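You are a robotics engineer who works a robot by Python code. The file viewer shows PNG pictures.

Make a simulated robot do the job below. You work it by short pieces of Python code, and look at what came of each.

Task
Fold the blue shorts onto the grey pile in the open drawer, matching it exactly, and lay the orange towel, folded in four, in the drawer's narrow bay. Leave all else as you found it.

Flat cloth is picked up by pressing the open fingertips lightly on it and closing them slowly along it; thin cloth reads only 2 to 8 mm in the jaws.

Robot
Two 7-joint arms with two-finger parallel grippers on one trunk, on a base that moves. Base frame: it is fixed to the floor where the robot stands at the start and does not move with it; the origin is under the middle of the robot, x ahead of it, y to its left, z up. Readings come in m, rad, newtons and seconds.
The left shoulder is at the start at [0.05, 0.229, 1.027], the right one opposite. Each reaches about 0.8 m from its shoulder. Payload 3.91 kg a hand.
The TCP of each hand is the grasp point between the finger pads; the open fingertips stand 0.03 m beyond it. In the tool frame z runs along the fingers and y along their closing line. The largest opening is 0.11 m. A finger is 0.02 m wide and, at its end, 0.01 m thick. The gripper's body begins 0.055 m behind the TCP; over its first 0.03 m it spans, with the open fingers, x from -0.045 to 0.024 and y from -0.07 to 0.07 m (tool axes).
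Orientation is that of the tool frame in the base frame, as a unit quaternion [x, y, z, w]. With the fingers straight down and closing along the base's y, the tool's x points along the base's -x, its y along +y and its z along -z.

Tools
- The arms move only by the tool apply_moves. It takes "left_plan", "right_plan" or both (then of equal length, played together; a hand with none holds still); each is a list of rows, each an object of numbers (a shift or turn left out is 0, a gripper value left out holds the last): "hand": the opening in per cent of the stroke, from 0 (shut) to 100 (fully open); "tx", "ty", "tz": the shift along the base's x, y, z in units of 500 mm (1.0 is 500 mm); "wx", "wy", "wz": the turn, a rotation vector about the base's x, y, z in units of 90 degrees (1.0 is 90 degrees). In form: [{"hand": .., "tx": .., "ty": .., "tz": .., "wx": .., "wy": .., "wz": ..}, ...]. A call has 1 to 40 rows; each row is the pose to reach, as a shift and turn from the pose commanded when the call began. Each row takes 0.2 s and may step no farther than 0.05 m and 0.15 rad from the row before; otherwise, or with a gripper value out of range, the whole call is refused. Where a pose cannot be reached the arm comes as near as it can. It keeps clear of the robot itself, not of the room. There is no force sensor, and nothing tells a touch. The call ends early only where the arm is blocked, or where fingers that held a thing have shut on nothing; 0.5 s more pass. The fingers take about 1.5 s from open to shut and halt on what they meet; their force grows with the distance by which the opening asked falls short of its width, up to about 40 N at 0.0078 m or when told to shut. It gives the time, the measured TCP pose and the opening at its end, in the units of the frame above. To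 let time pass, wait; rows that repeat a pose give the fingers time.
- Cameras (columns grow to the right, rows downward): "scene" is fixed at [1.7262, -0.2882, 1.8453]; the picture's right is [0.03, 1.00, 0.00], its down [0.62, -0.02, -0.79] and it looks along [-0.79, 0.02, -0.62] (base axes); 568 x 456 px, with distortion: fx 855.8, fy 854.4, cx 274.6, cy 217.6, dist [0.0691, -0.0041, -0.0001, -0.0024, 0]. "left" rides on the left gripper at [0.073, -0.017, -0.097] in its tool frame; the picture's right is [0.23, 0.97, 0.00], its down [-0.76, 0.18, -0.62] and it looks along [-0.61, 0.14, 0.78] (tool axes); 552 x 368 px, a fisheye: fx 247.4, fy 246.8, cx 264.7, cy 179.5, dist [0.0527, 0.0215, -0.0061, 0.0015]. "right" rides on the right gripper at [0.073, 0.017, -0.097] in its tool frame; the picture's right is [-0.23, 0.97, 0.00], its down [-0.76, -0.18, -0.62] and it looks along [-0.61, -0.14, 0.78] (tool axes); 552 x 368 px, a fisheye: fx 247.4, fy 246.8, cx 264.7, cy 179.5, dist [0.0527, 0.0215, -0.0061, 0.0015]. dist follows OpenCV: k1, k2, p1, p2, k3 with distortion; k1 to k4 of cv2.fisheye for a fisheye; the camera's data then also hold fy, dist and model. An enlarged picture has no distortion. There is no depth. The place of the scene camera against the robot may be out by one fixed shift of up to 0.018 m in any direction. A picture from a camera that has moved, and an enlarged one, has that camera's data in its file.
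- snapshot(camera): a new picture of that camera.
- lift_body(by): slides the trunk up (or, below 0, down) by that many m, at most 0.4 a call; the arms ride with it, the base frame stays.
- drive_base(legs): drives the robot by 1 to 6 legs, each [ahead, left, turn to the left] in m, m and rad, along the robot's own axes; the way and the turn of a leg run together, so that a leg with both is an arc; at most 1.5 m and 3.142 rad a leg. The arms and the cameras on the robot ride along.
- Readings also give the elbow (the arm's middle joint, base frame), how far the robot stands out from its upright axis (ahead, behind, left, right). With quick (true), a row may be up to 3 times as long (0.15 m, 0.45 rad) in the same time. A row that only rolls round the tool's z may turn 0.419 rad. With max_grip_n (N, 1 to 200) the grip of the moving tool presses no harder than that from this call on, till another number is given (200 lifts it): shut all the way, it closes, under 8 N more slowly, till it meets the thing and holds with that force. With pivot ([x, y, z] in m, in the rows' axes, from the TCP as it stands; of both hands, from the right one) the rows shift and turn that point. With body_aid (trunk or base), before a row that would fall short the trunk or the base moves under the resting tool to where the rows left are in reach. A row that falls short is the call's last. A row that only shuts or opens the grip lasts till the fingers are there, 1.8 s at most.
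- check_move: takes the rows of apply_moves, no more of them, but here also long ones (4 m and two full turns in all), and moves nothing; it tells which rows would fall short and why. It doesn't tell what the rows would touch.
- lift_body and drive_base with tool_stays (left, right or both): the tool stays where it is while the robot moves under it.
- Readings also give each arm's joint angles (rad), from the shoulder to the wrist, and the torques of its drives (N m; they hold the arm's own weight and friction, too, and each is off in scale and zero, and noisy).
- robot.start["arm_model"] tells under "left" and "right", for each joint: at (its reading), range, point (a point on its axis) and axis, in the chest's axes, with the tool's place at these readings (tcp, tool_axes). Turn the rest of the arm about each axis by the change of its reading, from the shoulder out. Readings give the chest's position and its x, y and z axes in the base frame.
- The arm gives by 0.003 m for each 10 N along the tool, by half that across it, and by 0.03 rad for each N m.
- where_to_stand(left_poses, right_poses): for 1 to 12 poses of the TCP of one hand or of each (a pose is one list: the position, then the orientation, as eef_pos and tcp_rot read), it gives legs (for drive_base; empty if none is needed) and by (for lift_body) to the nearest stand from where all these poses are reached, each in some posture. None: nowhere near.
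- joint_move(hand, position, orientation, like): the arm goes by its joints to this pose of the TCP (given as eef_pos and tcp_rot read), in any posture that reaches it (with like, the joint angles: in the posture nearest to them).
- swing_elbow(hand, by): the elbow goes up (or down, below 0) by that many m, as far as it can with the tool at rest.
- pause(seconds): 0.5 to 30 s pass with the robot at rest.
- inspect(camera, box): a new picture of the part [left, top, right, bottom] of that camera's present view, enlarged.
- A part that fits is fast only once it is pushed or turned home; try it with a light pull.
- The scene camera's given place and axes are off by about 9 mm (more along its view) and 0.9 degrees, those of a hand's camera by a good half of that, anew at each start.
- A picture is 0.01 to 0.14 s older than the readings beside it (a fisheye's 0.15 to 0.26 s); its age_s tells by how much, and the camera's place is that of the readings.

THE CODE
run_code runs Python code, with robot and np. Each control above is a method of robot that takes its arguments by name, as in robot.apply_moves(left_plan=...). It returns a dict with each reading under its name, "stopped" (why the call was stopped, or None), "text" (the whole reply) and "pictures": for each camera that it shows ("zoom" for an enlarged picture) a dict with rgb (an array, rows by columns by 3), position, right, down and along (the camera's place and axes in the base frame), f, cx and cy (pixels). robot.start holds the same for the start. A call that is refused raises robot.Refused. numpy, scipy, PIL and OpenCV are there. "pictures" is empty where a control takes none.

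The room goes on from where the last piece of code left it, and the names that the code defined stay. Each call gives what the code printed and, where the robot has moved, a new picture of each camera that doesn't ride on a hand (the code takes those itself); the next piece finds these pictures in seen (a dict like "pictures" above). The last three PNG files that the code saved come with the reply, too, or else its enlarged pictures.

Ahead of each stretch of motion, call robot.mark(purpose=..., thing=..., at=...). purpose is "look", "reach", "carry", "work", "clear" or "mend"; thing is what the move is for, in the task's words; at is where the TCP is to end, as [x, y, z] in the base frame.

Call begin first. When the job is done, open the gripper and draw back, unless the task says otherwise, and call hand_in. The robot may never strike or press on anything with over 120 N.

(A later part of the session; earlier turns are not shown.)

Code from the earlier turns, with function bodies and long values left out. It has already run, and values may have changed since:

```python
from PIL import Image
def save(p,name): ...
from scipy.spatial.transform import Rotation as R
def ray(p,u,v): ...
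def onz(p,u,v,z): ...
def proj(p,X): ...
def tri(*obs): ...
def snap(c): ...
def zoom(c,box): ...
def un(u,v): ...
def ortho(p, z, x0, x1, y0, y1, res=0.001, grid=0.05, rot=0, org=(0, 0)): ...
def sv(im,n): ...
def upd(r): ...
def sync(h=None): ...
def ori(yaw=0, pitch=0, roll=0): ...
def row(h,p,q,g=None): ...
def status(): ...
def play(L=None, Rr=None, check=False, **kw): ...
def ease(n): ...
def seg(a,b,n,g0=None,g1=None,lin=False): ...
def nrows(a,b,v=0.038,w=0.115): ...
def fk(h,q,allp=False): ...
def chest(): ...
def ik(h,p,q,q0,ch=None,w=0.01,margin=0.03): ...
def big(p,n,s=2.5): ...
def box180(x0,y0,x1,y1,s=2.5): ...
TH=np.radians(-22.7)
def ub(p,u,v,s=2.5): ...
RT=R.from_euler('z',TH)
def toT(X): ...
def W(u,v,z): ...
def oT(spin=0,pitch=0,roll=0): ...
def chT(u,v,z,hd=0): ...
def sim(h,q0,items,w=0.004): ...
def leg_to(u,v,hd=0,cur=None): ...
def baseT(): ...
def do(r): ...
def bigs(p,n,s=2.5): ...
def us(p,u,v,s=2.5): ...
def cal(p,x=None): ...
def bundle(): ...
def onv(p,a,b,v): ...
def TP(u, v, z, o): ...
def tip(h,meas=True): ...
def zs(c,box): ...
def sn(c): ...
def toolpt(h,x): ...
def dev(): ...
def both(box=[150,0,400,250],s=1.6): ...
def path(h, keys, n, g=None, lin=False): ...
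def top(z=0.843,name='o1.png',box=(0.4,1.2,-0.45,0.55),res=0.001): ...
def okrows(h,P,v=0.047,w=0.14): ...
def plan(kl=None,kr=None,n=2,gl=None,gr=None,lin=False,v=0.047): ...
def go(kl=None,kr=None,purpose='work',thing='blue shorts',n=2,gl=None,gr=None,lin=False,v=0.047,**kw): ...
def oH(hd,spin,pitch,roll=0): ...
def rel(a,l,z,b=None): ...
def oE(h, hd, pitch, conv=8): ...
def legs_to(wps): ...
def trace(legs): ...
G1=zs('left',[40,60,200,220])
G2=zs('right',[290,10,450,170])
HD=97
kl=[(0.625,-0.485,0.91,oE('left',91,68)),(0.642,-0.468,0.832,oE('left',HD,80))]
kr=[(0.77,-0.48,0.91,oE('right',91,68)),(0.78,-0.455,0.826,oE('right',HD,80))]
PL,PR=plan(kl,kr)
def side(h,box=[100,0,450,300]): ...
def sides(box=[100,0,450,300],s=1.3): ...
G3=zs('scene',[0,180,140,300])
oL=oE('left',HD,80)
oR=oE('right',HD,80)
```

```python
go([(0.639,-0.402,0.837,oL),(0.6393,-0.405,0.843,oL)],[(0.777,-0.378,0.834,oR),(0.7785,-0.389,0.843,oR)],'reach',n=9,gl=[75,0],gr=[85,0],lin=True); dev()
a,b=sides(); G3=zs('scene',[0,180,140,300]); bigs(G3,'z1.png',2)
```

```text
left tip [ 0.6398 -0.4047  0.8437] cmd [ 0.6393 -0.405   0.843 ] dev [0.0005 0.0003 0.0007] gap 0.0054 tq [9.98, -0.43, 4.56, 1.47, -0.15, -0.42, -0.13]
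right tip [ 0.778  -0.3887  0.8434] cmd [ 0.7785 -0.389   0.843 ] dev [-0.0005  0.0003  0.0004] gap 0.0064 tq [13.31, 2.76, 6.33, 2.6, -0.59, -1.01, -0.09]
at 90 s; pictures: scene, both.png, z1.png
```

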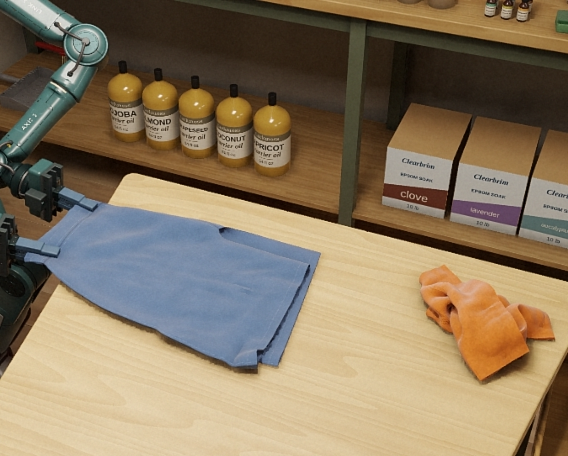

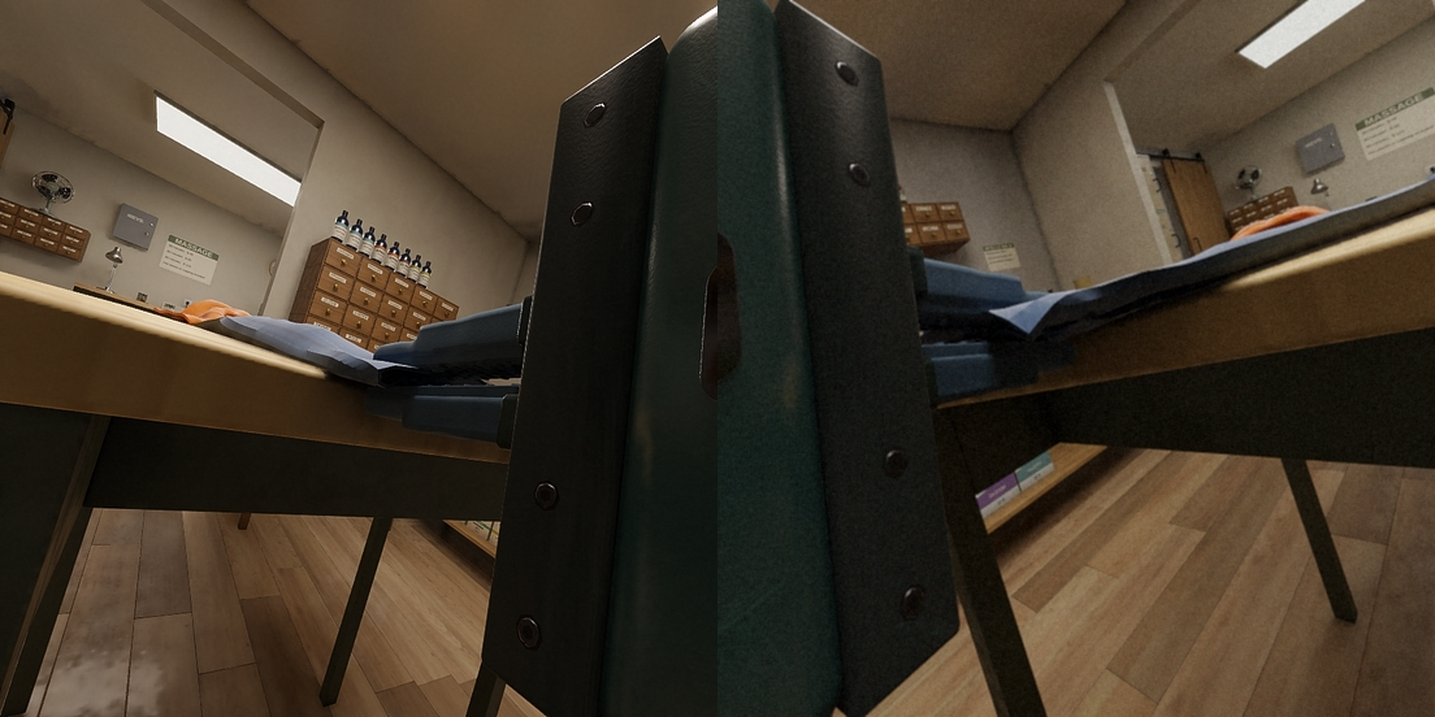

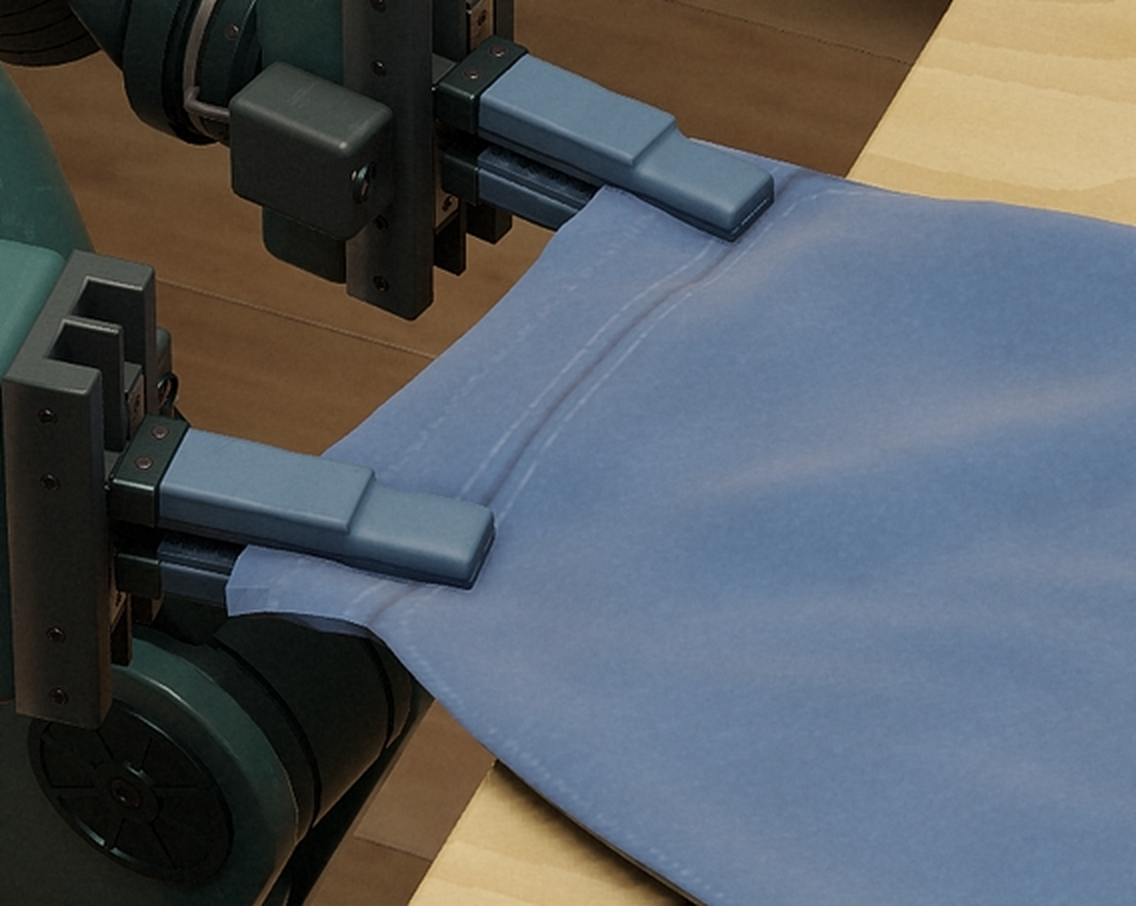

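```python
def pair(keys,sep=0.1402,conv=8):
    kl=[];kr=[]
    for k in keys:
        u,v,z,hd,pt=k[:5]; tw=k[5] if len(k)>5 else 0   # tw: turn about the pair's forward axis (deg, + lifts the left)
        Rh=R.from_euler('z',hd,degrees=True); Rw=Rh*R.from_euler('x',tw,degrees=True)*Rh.inv(); Rww=RT*Rw*RT.inv()
        d=Rw.apply(Rh.apply([0,sep/2,0]))
        kl.append((u+d[0],v+d[1],z+d[2],Rww*oE('left',hd,pt,conv))); kr.append((u-d[0],v-d[1],z-d[2],Rww*oE('right',hd,pt,conv)))
    return kl,kr
(bu,bv),bh=baseT()
c=rel(0.50,0,1.33)
kl,kr=pair([(0.706,-0.385,0.93,96,70),(0.695,-0.35,1.07,93,58),(0.68,-0.35,1.21,89,50),(c[0],c[1],1.33,bh,45)])
go(kl,kr,'carry',v=0.04); dev(); status()
a=sn('left'); b=sn('right'); big(a,'l.png',2); big(b,'r.png',2)
```

```text
left tip [ 0.5935 -0.3835  1.3299] cmd [ 0.5927 -0.3829  1.33  ] dev [ 0.0008 -0.0006 -0.0001] gap 0.0053 tq [13.05, 0.84, 5.29, -3.62, -0.78, -0.06, -0.05]
right tip [ 0.732  -0.3941  1.3301] cmd [ 0.7325 -0.3932  1.33  ] dev [-0.0005 -0.0009  0.0001] gap 0.0064 tq [14.12, 0.85, 7.28, -4.98, -1.42, -0.02, -0.06]
left [ 0.3863 -0.5997  1.3509] cmd [ 0.3858 -0.5988  1.351 ] rot err 0.006 gap 0.0053 q [2.042, 0.461, -1.136, 1.665, 1.367, -1.752, -0.456] elbow [0.0621, -0.6319, 1.3201]
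right [ 0.5175 -0.6666  1.3512] cmd [ 0.5182 -0.6661  1.351 ] rot err 0.005 gap 0.0064 q [2.417, 0.508, -1.637, 1.651, 1.688, -1.4, -0.44] elbow [0.6658, -1.015, 1.392]
base [0.2351, -1.0595, 1.101] chest [0.2358, -1.0597, 1.1828] out [0.51, 0.3, 0.42, 0.42] t 94.8
at 96 s; pictures: scene, l.png, r.png
```

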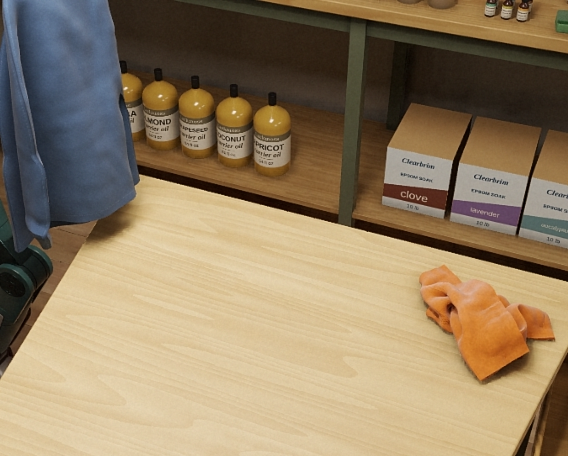

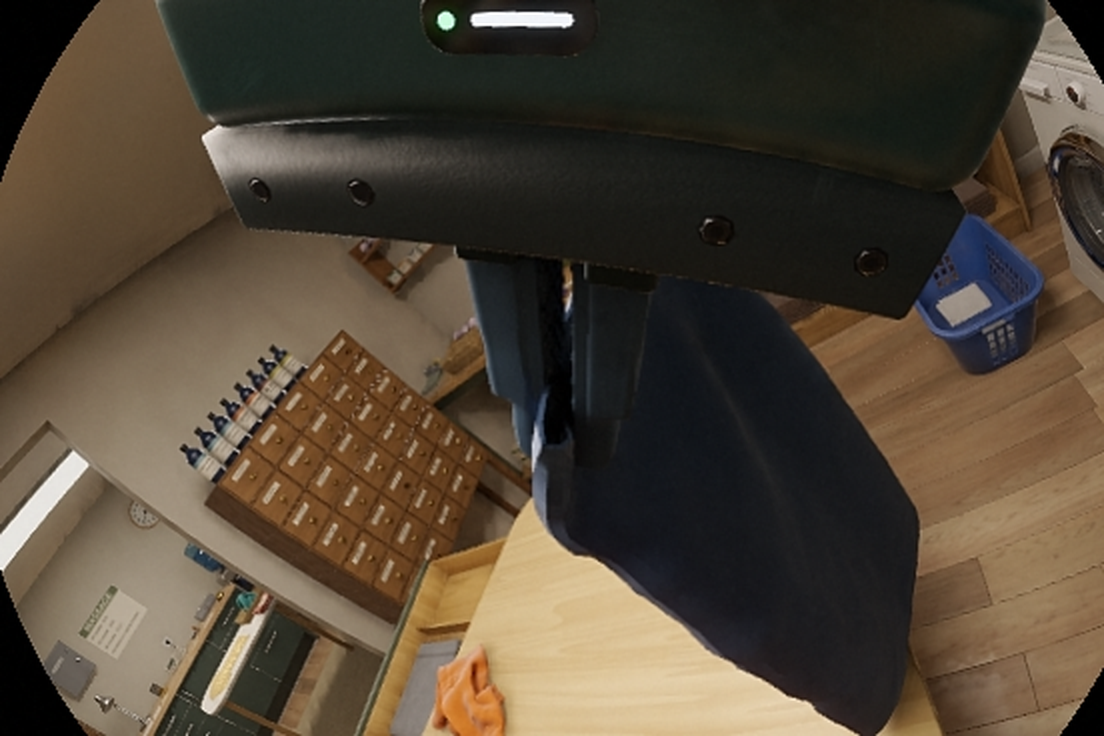

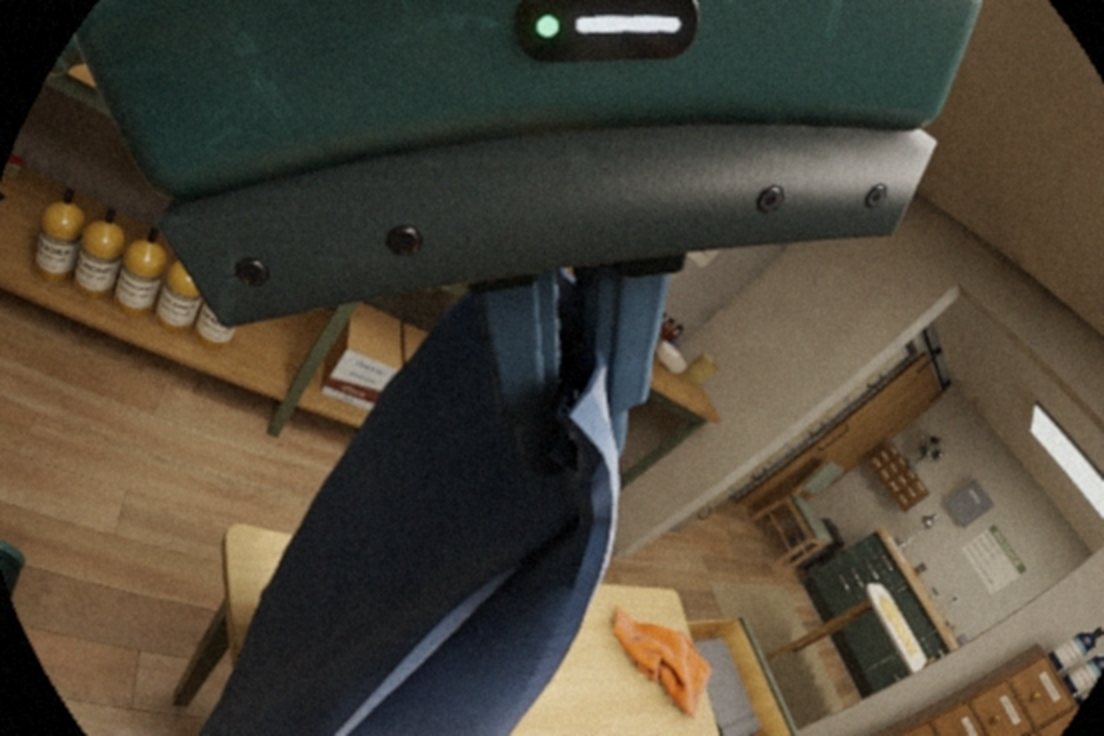

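```python
G3=zs('scene',[0,0,200,280]); bigs(G3,'z1.png',2)
a,b=sides([20,0,300,230]); 
b=zs('right',[250,0,520,200]); big(b,'r.png',2)
```

```text
at 100 s; pictures: z1.png, both.png, r.png
```

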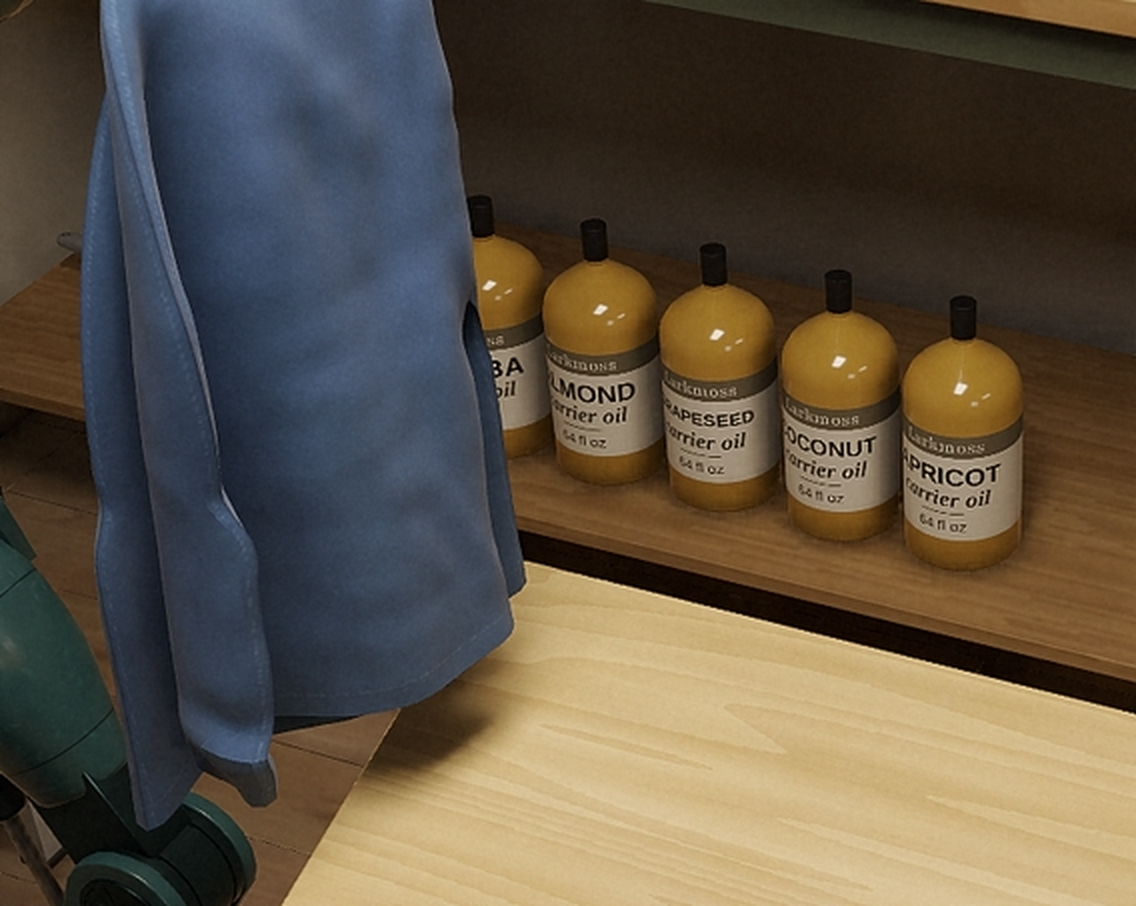

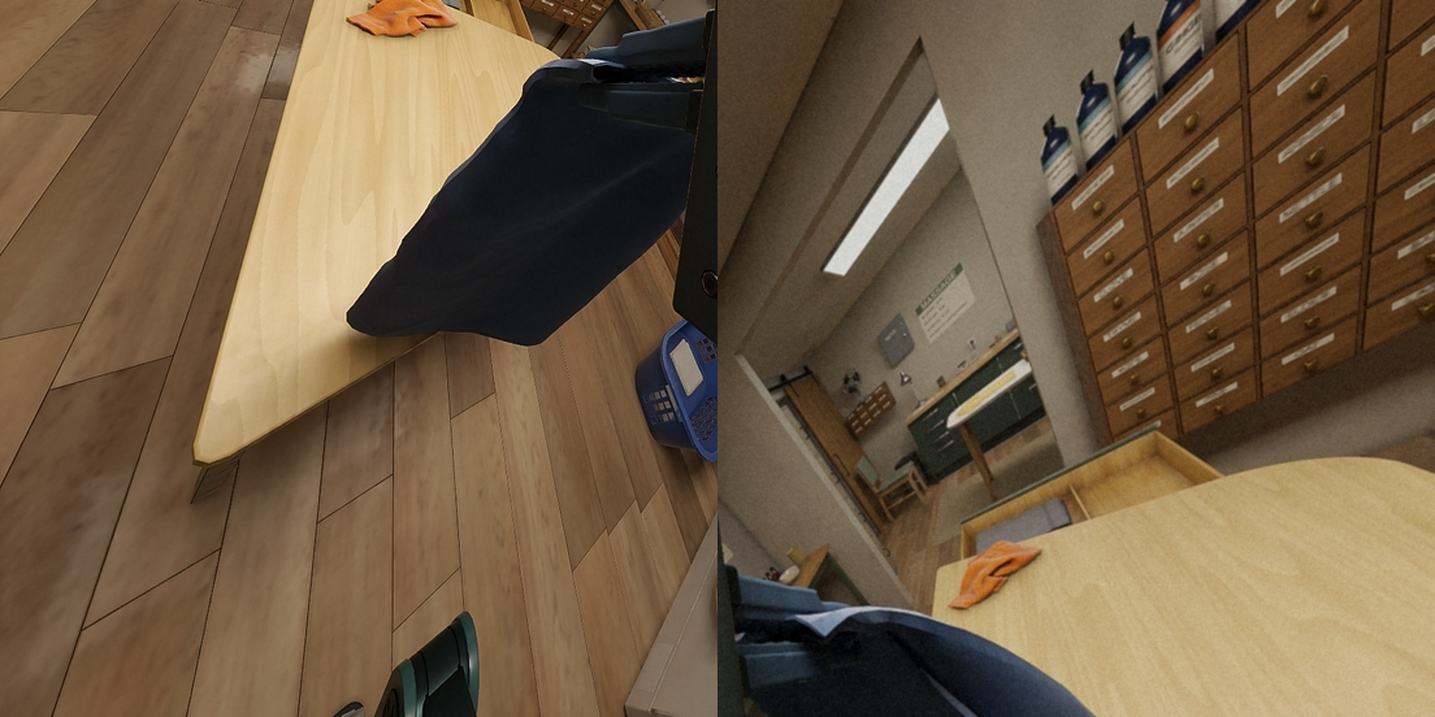

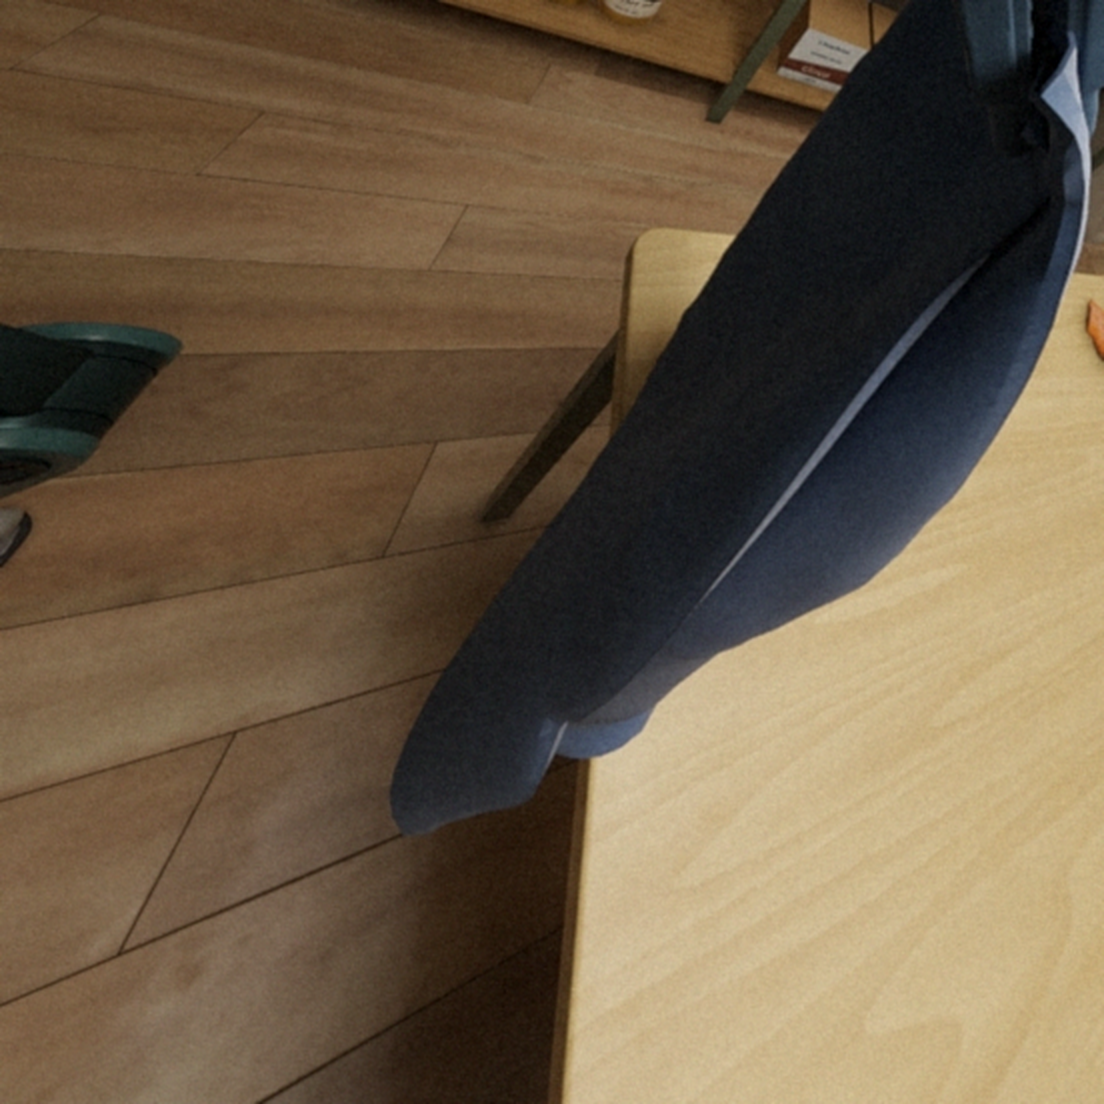

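```python
for pt in [25,30,35,40]:
    try:
        c=rel(0.50,0,1.335); kl,kr=pair([(c[0],c[1],1.335,bh,pt,-11)]); go(kl,kr,'carry',n=5); print(pt); break
    except Exception as e: print(pt,str(e)[:150])
G3=zs('scene',[0,0,200,280]); bigs(G3,'z1.png',2); a=zs('left',[20,0,300,230]); big(a,'l.png',1.6); b=zs('right',[250,0,520,200]); big(b,'r.png',1.6)
```

```text
25
at 104 s; pictures: scene, z1.png, l.png, r.png
```

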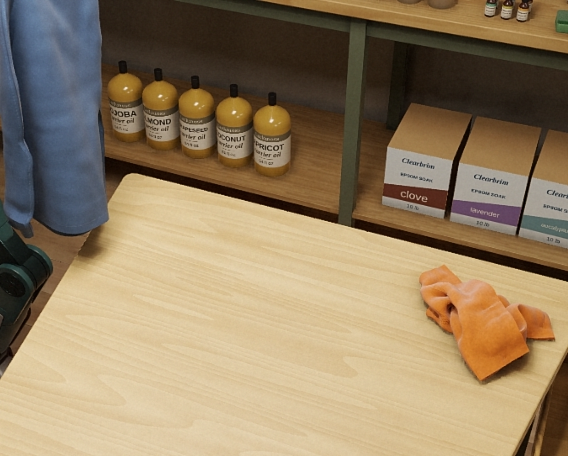

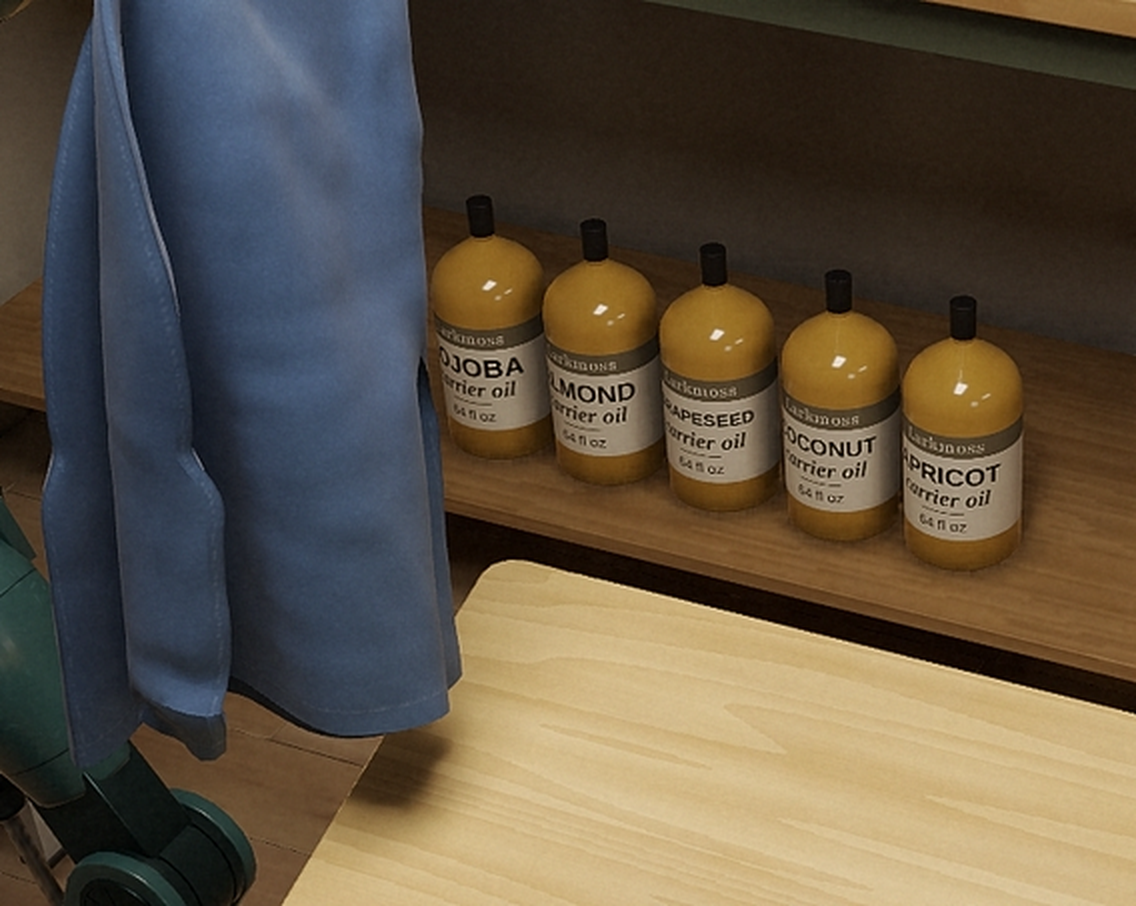

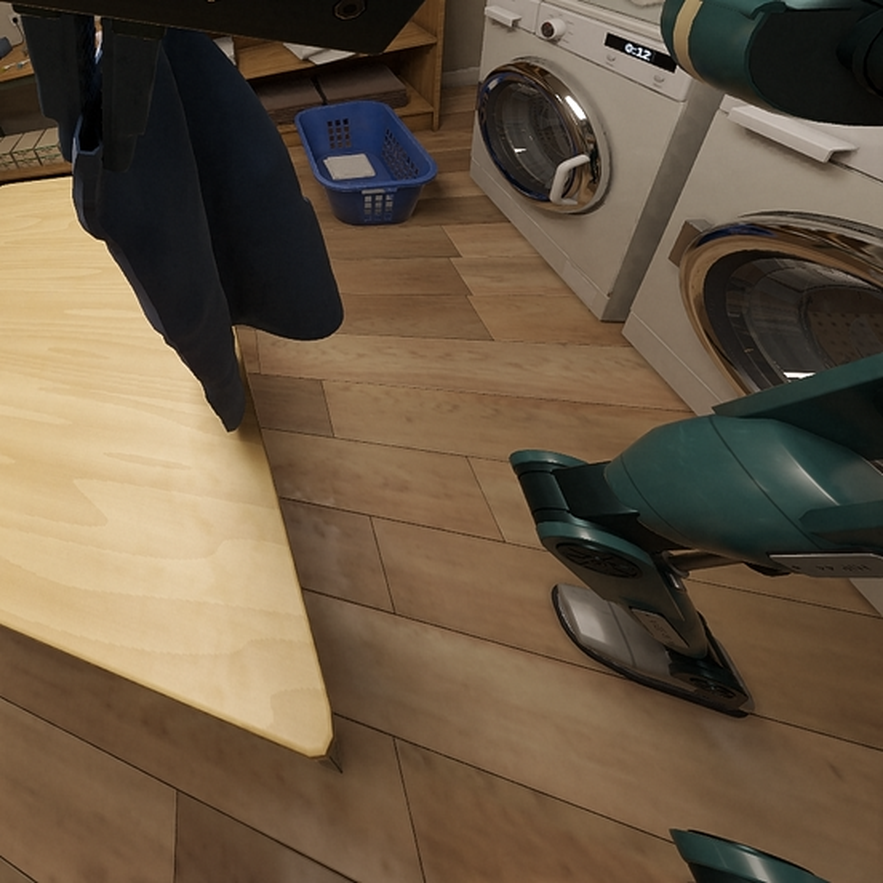

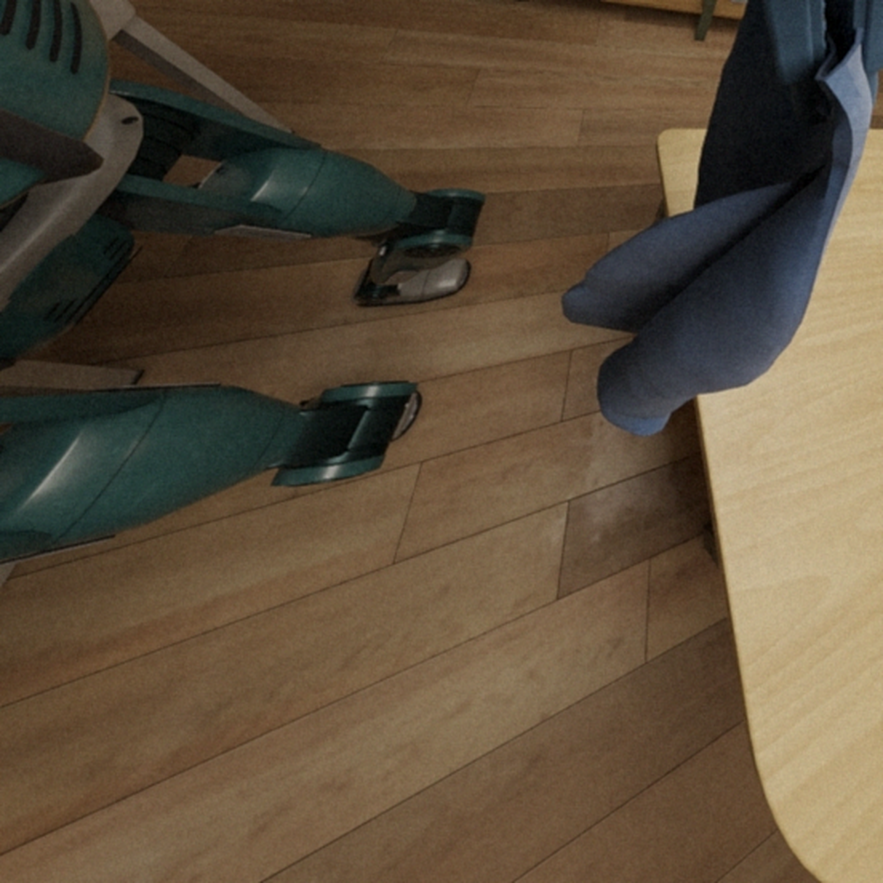

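```python
c=rel(0.50,0,1.345); kl,kr=pair([(c[0],c[1],1.345,bh,25,8)]); go(kl,kr,'carry',n=5)
G3=zs('scene',[0,0,200,280]); bigs(G3,'z1.png',2); a=zs('left',[20,0,300,230]); big(a,'l.png',1.6); b=zs('right',[250,0,520,200]); big(b,'r.png',1.6)
```

```text
at 109 s; pictures: scene, z1.png, l.png, r.png
```

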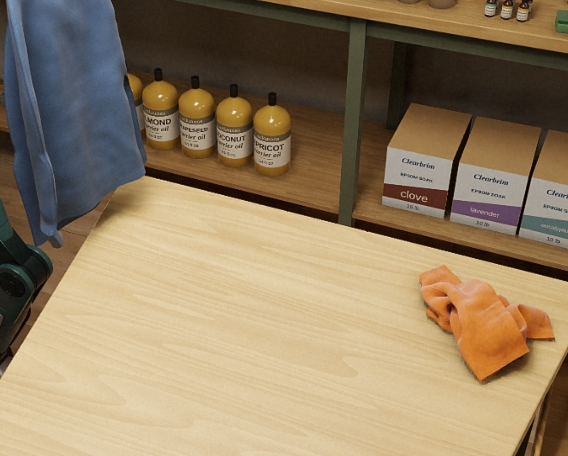

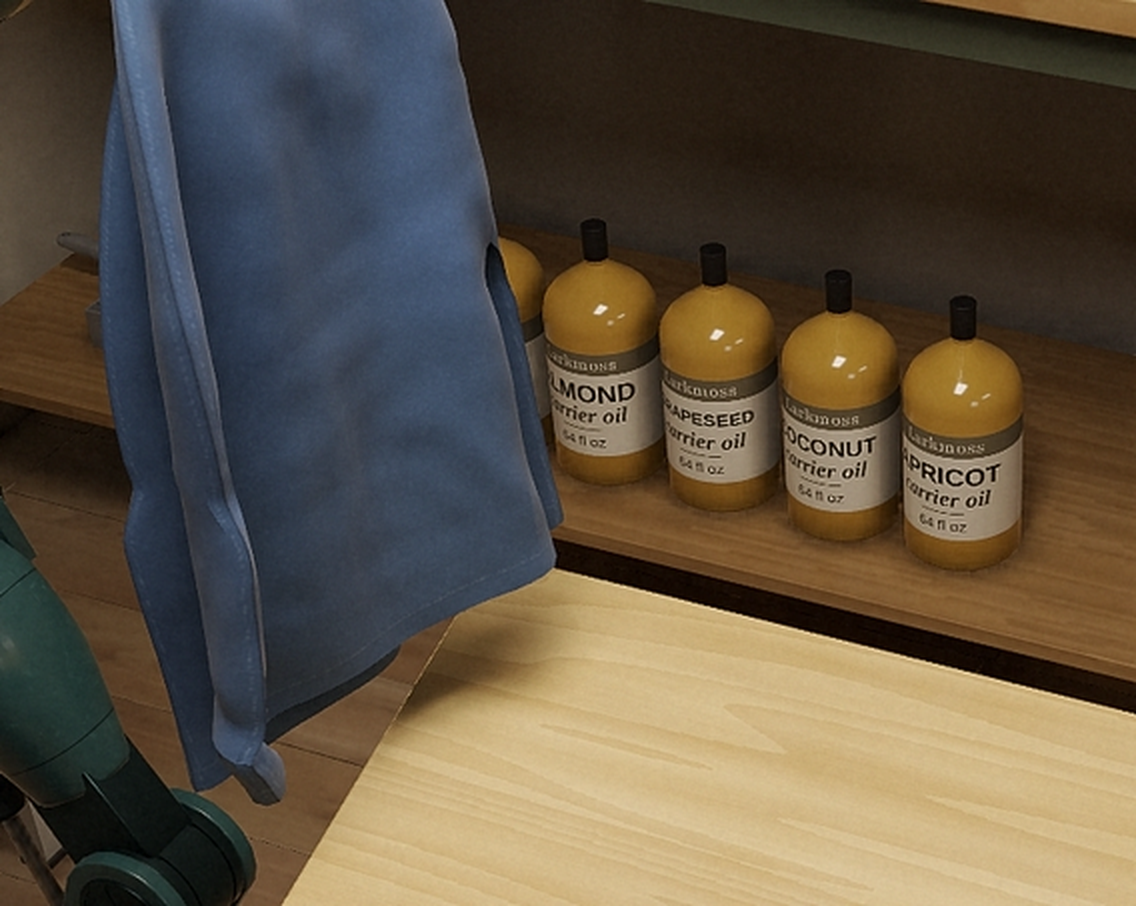

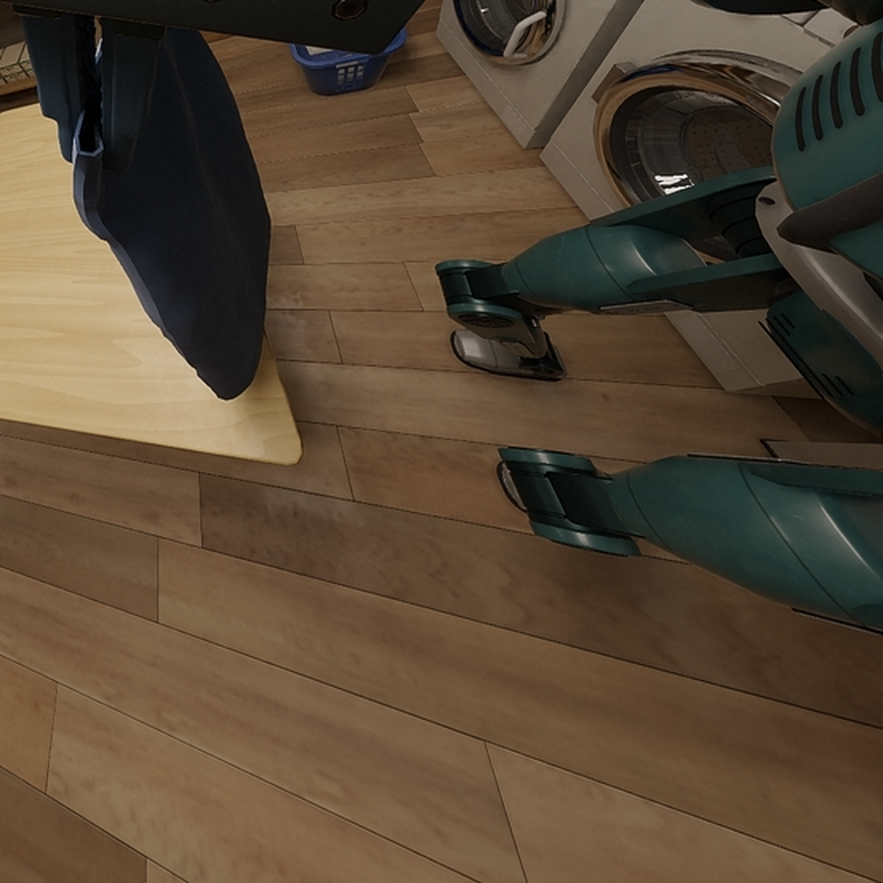

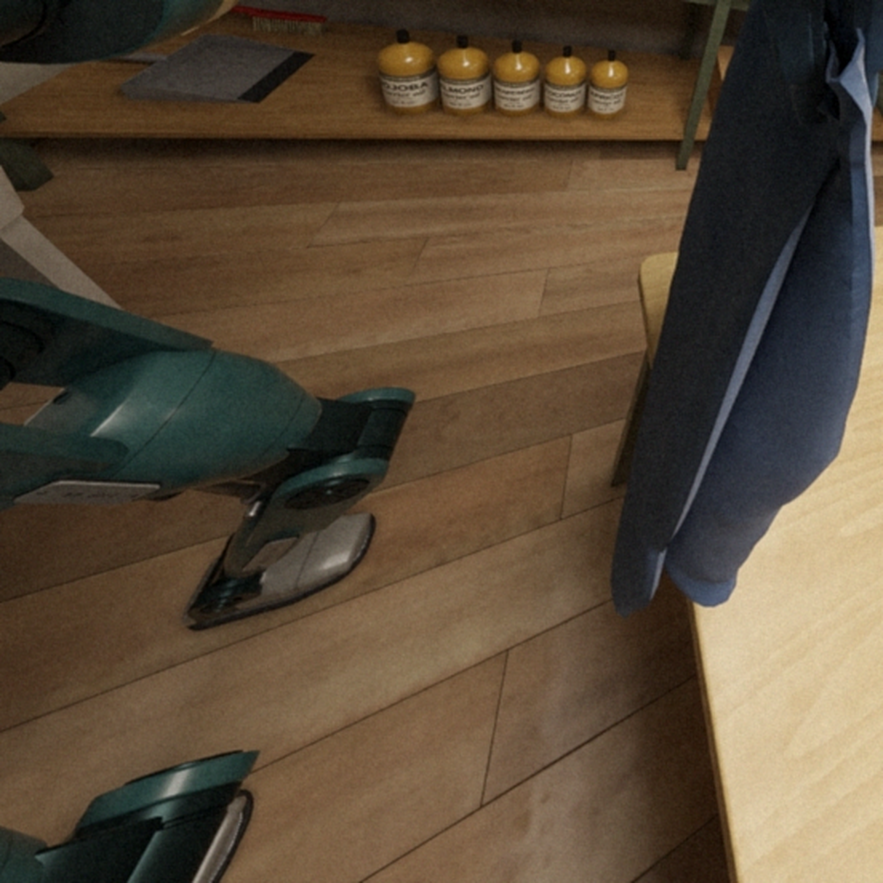

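```python
print('shelf leg',toT(onz(*ub(b,683,168,1.6),0)))
robot.mark(purpose='carry',thing='blue shorts',at=list(W(0.80,0.72,1.40)))
do(robot.lift_body(by=0.06))
lg=legs_to([(0.33,-0.80,58),(0.10,-0.42,8),(0.10,0.55,0),(0.29,0.73,0)]); T=trace(lg); print(np.round(lg,3)); print(np.hypot(T[:,0]-0.505,T[:,1]+0.41).min(),np.hypot(T[:,0]-0.52,T[:,1]-0.45).min(),T[:,0].min(),T[:,1].min())
do(robot.drive_base(legs=lg)); print(baseT()); dev(); status()
a=sn('left'); b=sn('right'); big(a,'l.png',2); big(b,'r.png',2)
```

```text
shelf leg [-0.3669 -0.186   0.    ]
[[-0.01   0.311 -0.485]
 [ 0.015  0.458 -0.873]
 [ 0.068  0.968 -0.14 ]
 [ 0.19   0.18   0.   ]]
0.39911294140881975 0.3614484748895753 0.0831 -0.8864
(array([0.3049, 0.7308]), np.float64(-0.28))
left tip [0.805  0.8019 1.4144] cmd [0.805  0.8019 1.4144] dev [0. 0. 0.] gap 0.0052 tq [12.83, 1.56, 4.37, -3.21, -0.58, 0.0, -0.09]
right tip [0.8053 0.6642 1.3952] cmd [0.8053 0.6642 1.3952] dev [0. 0. 0.] gap 0.0064 tq [15.74, 0.72, 7.22, -3.94, -0.73, 0.31, 0.05]
left [1.0407 0.4344 1.4416] cmd [1.0407 0.4344 1.4416] rot err 0.000 gap 0.0052 q [2.3, 0.257, -1.433, 1.126, 1.756, -1.873, -0.707] elbow [0.93, 0.7159, 1.4479]
right [0.9847 0.2995 1.4213] cmd [0.9847 0.2995 1.4213] rot err 0.000 gap 0.0064 q [2.335, 0.436, -1.573, 1.312, 1.984, -1.56, -0.595] elbow [0.6691, 0.1419, 1.4431]
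base [0.5633, 0.5565, -0.401] chest [0.5643, 0.5573, 1.243] out [0.52, 0.3, 0.36, 0.4] t 129.5
at 131 s; pictures: scene, l.png, r.png
```

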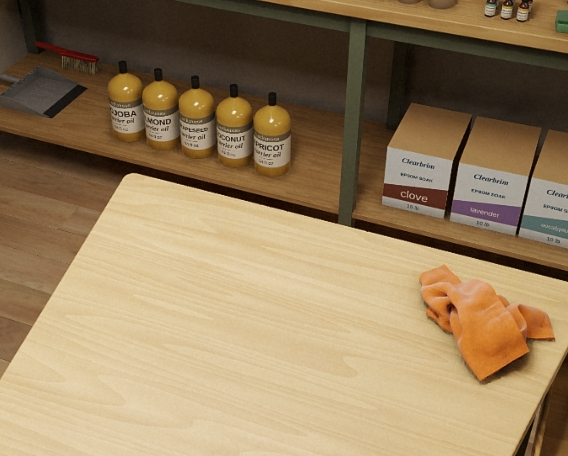

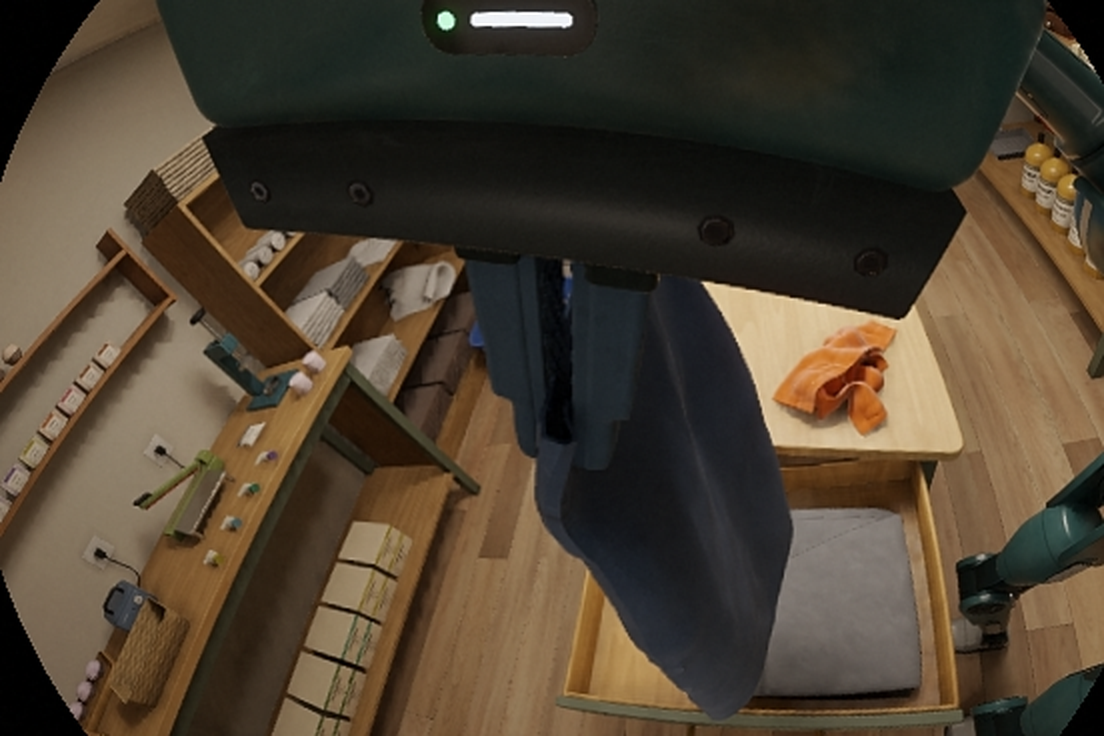

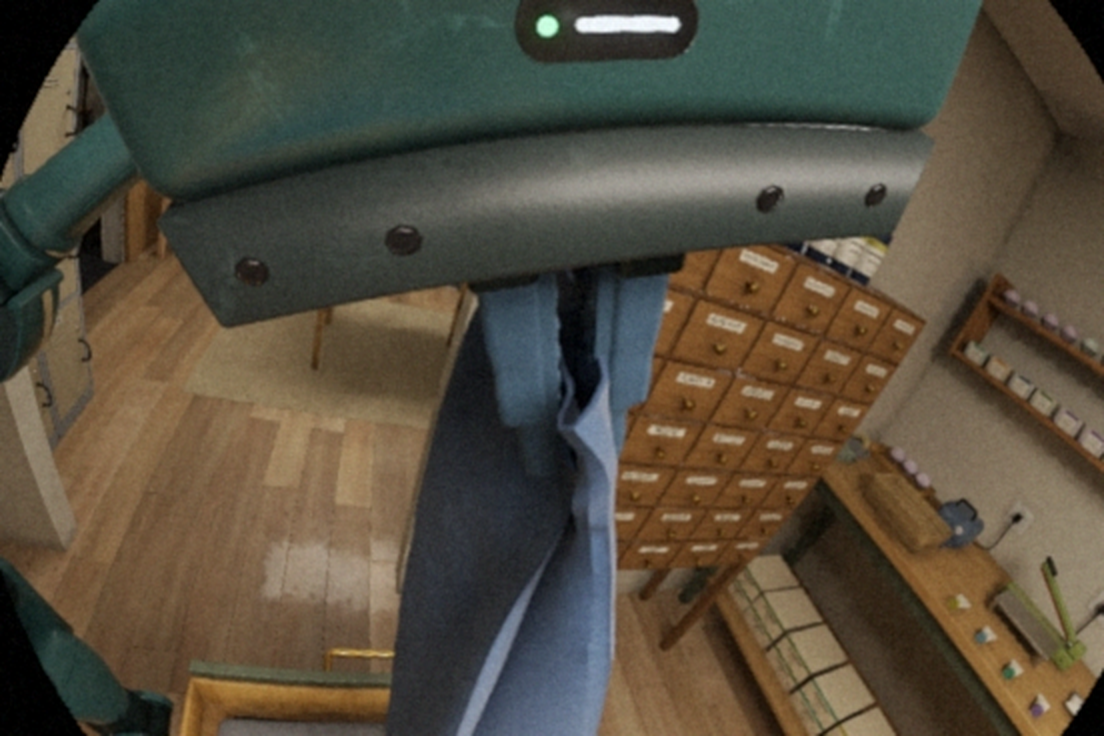

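```python
H1=zs('left',[40,0,280,150]); H2=zs('right',[300,0,520,60])
sv(np.concatenate([ortho(H1,0.737,0.5,1.2,0.35,0.95,rot=TH),ortho(H2,0.737,0.5,1.2,0.35,0.95,rot=TH)],1),'o1.png')
sv(np.concatenate([ortho(H1,0.79,0.5,1.2,0.35,0.95,rot=TH),ortho(H2,0.79,0.5,1.2,0.35,0.95,rot=TH)],1),'o2.png')
im=np.concatenate([H1['rgb'][::-1,::-1],H2['rgb'][::-1,::-1]],1); Image.fromarray(im).resize((1656,828),Image.LANCZOS).save('both.png')
```

```text
at 133 s; pictures: o1.png, o2.png, both.png
```

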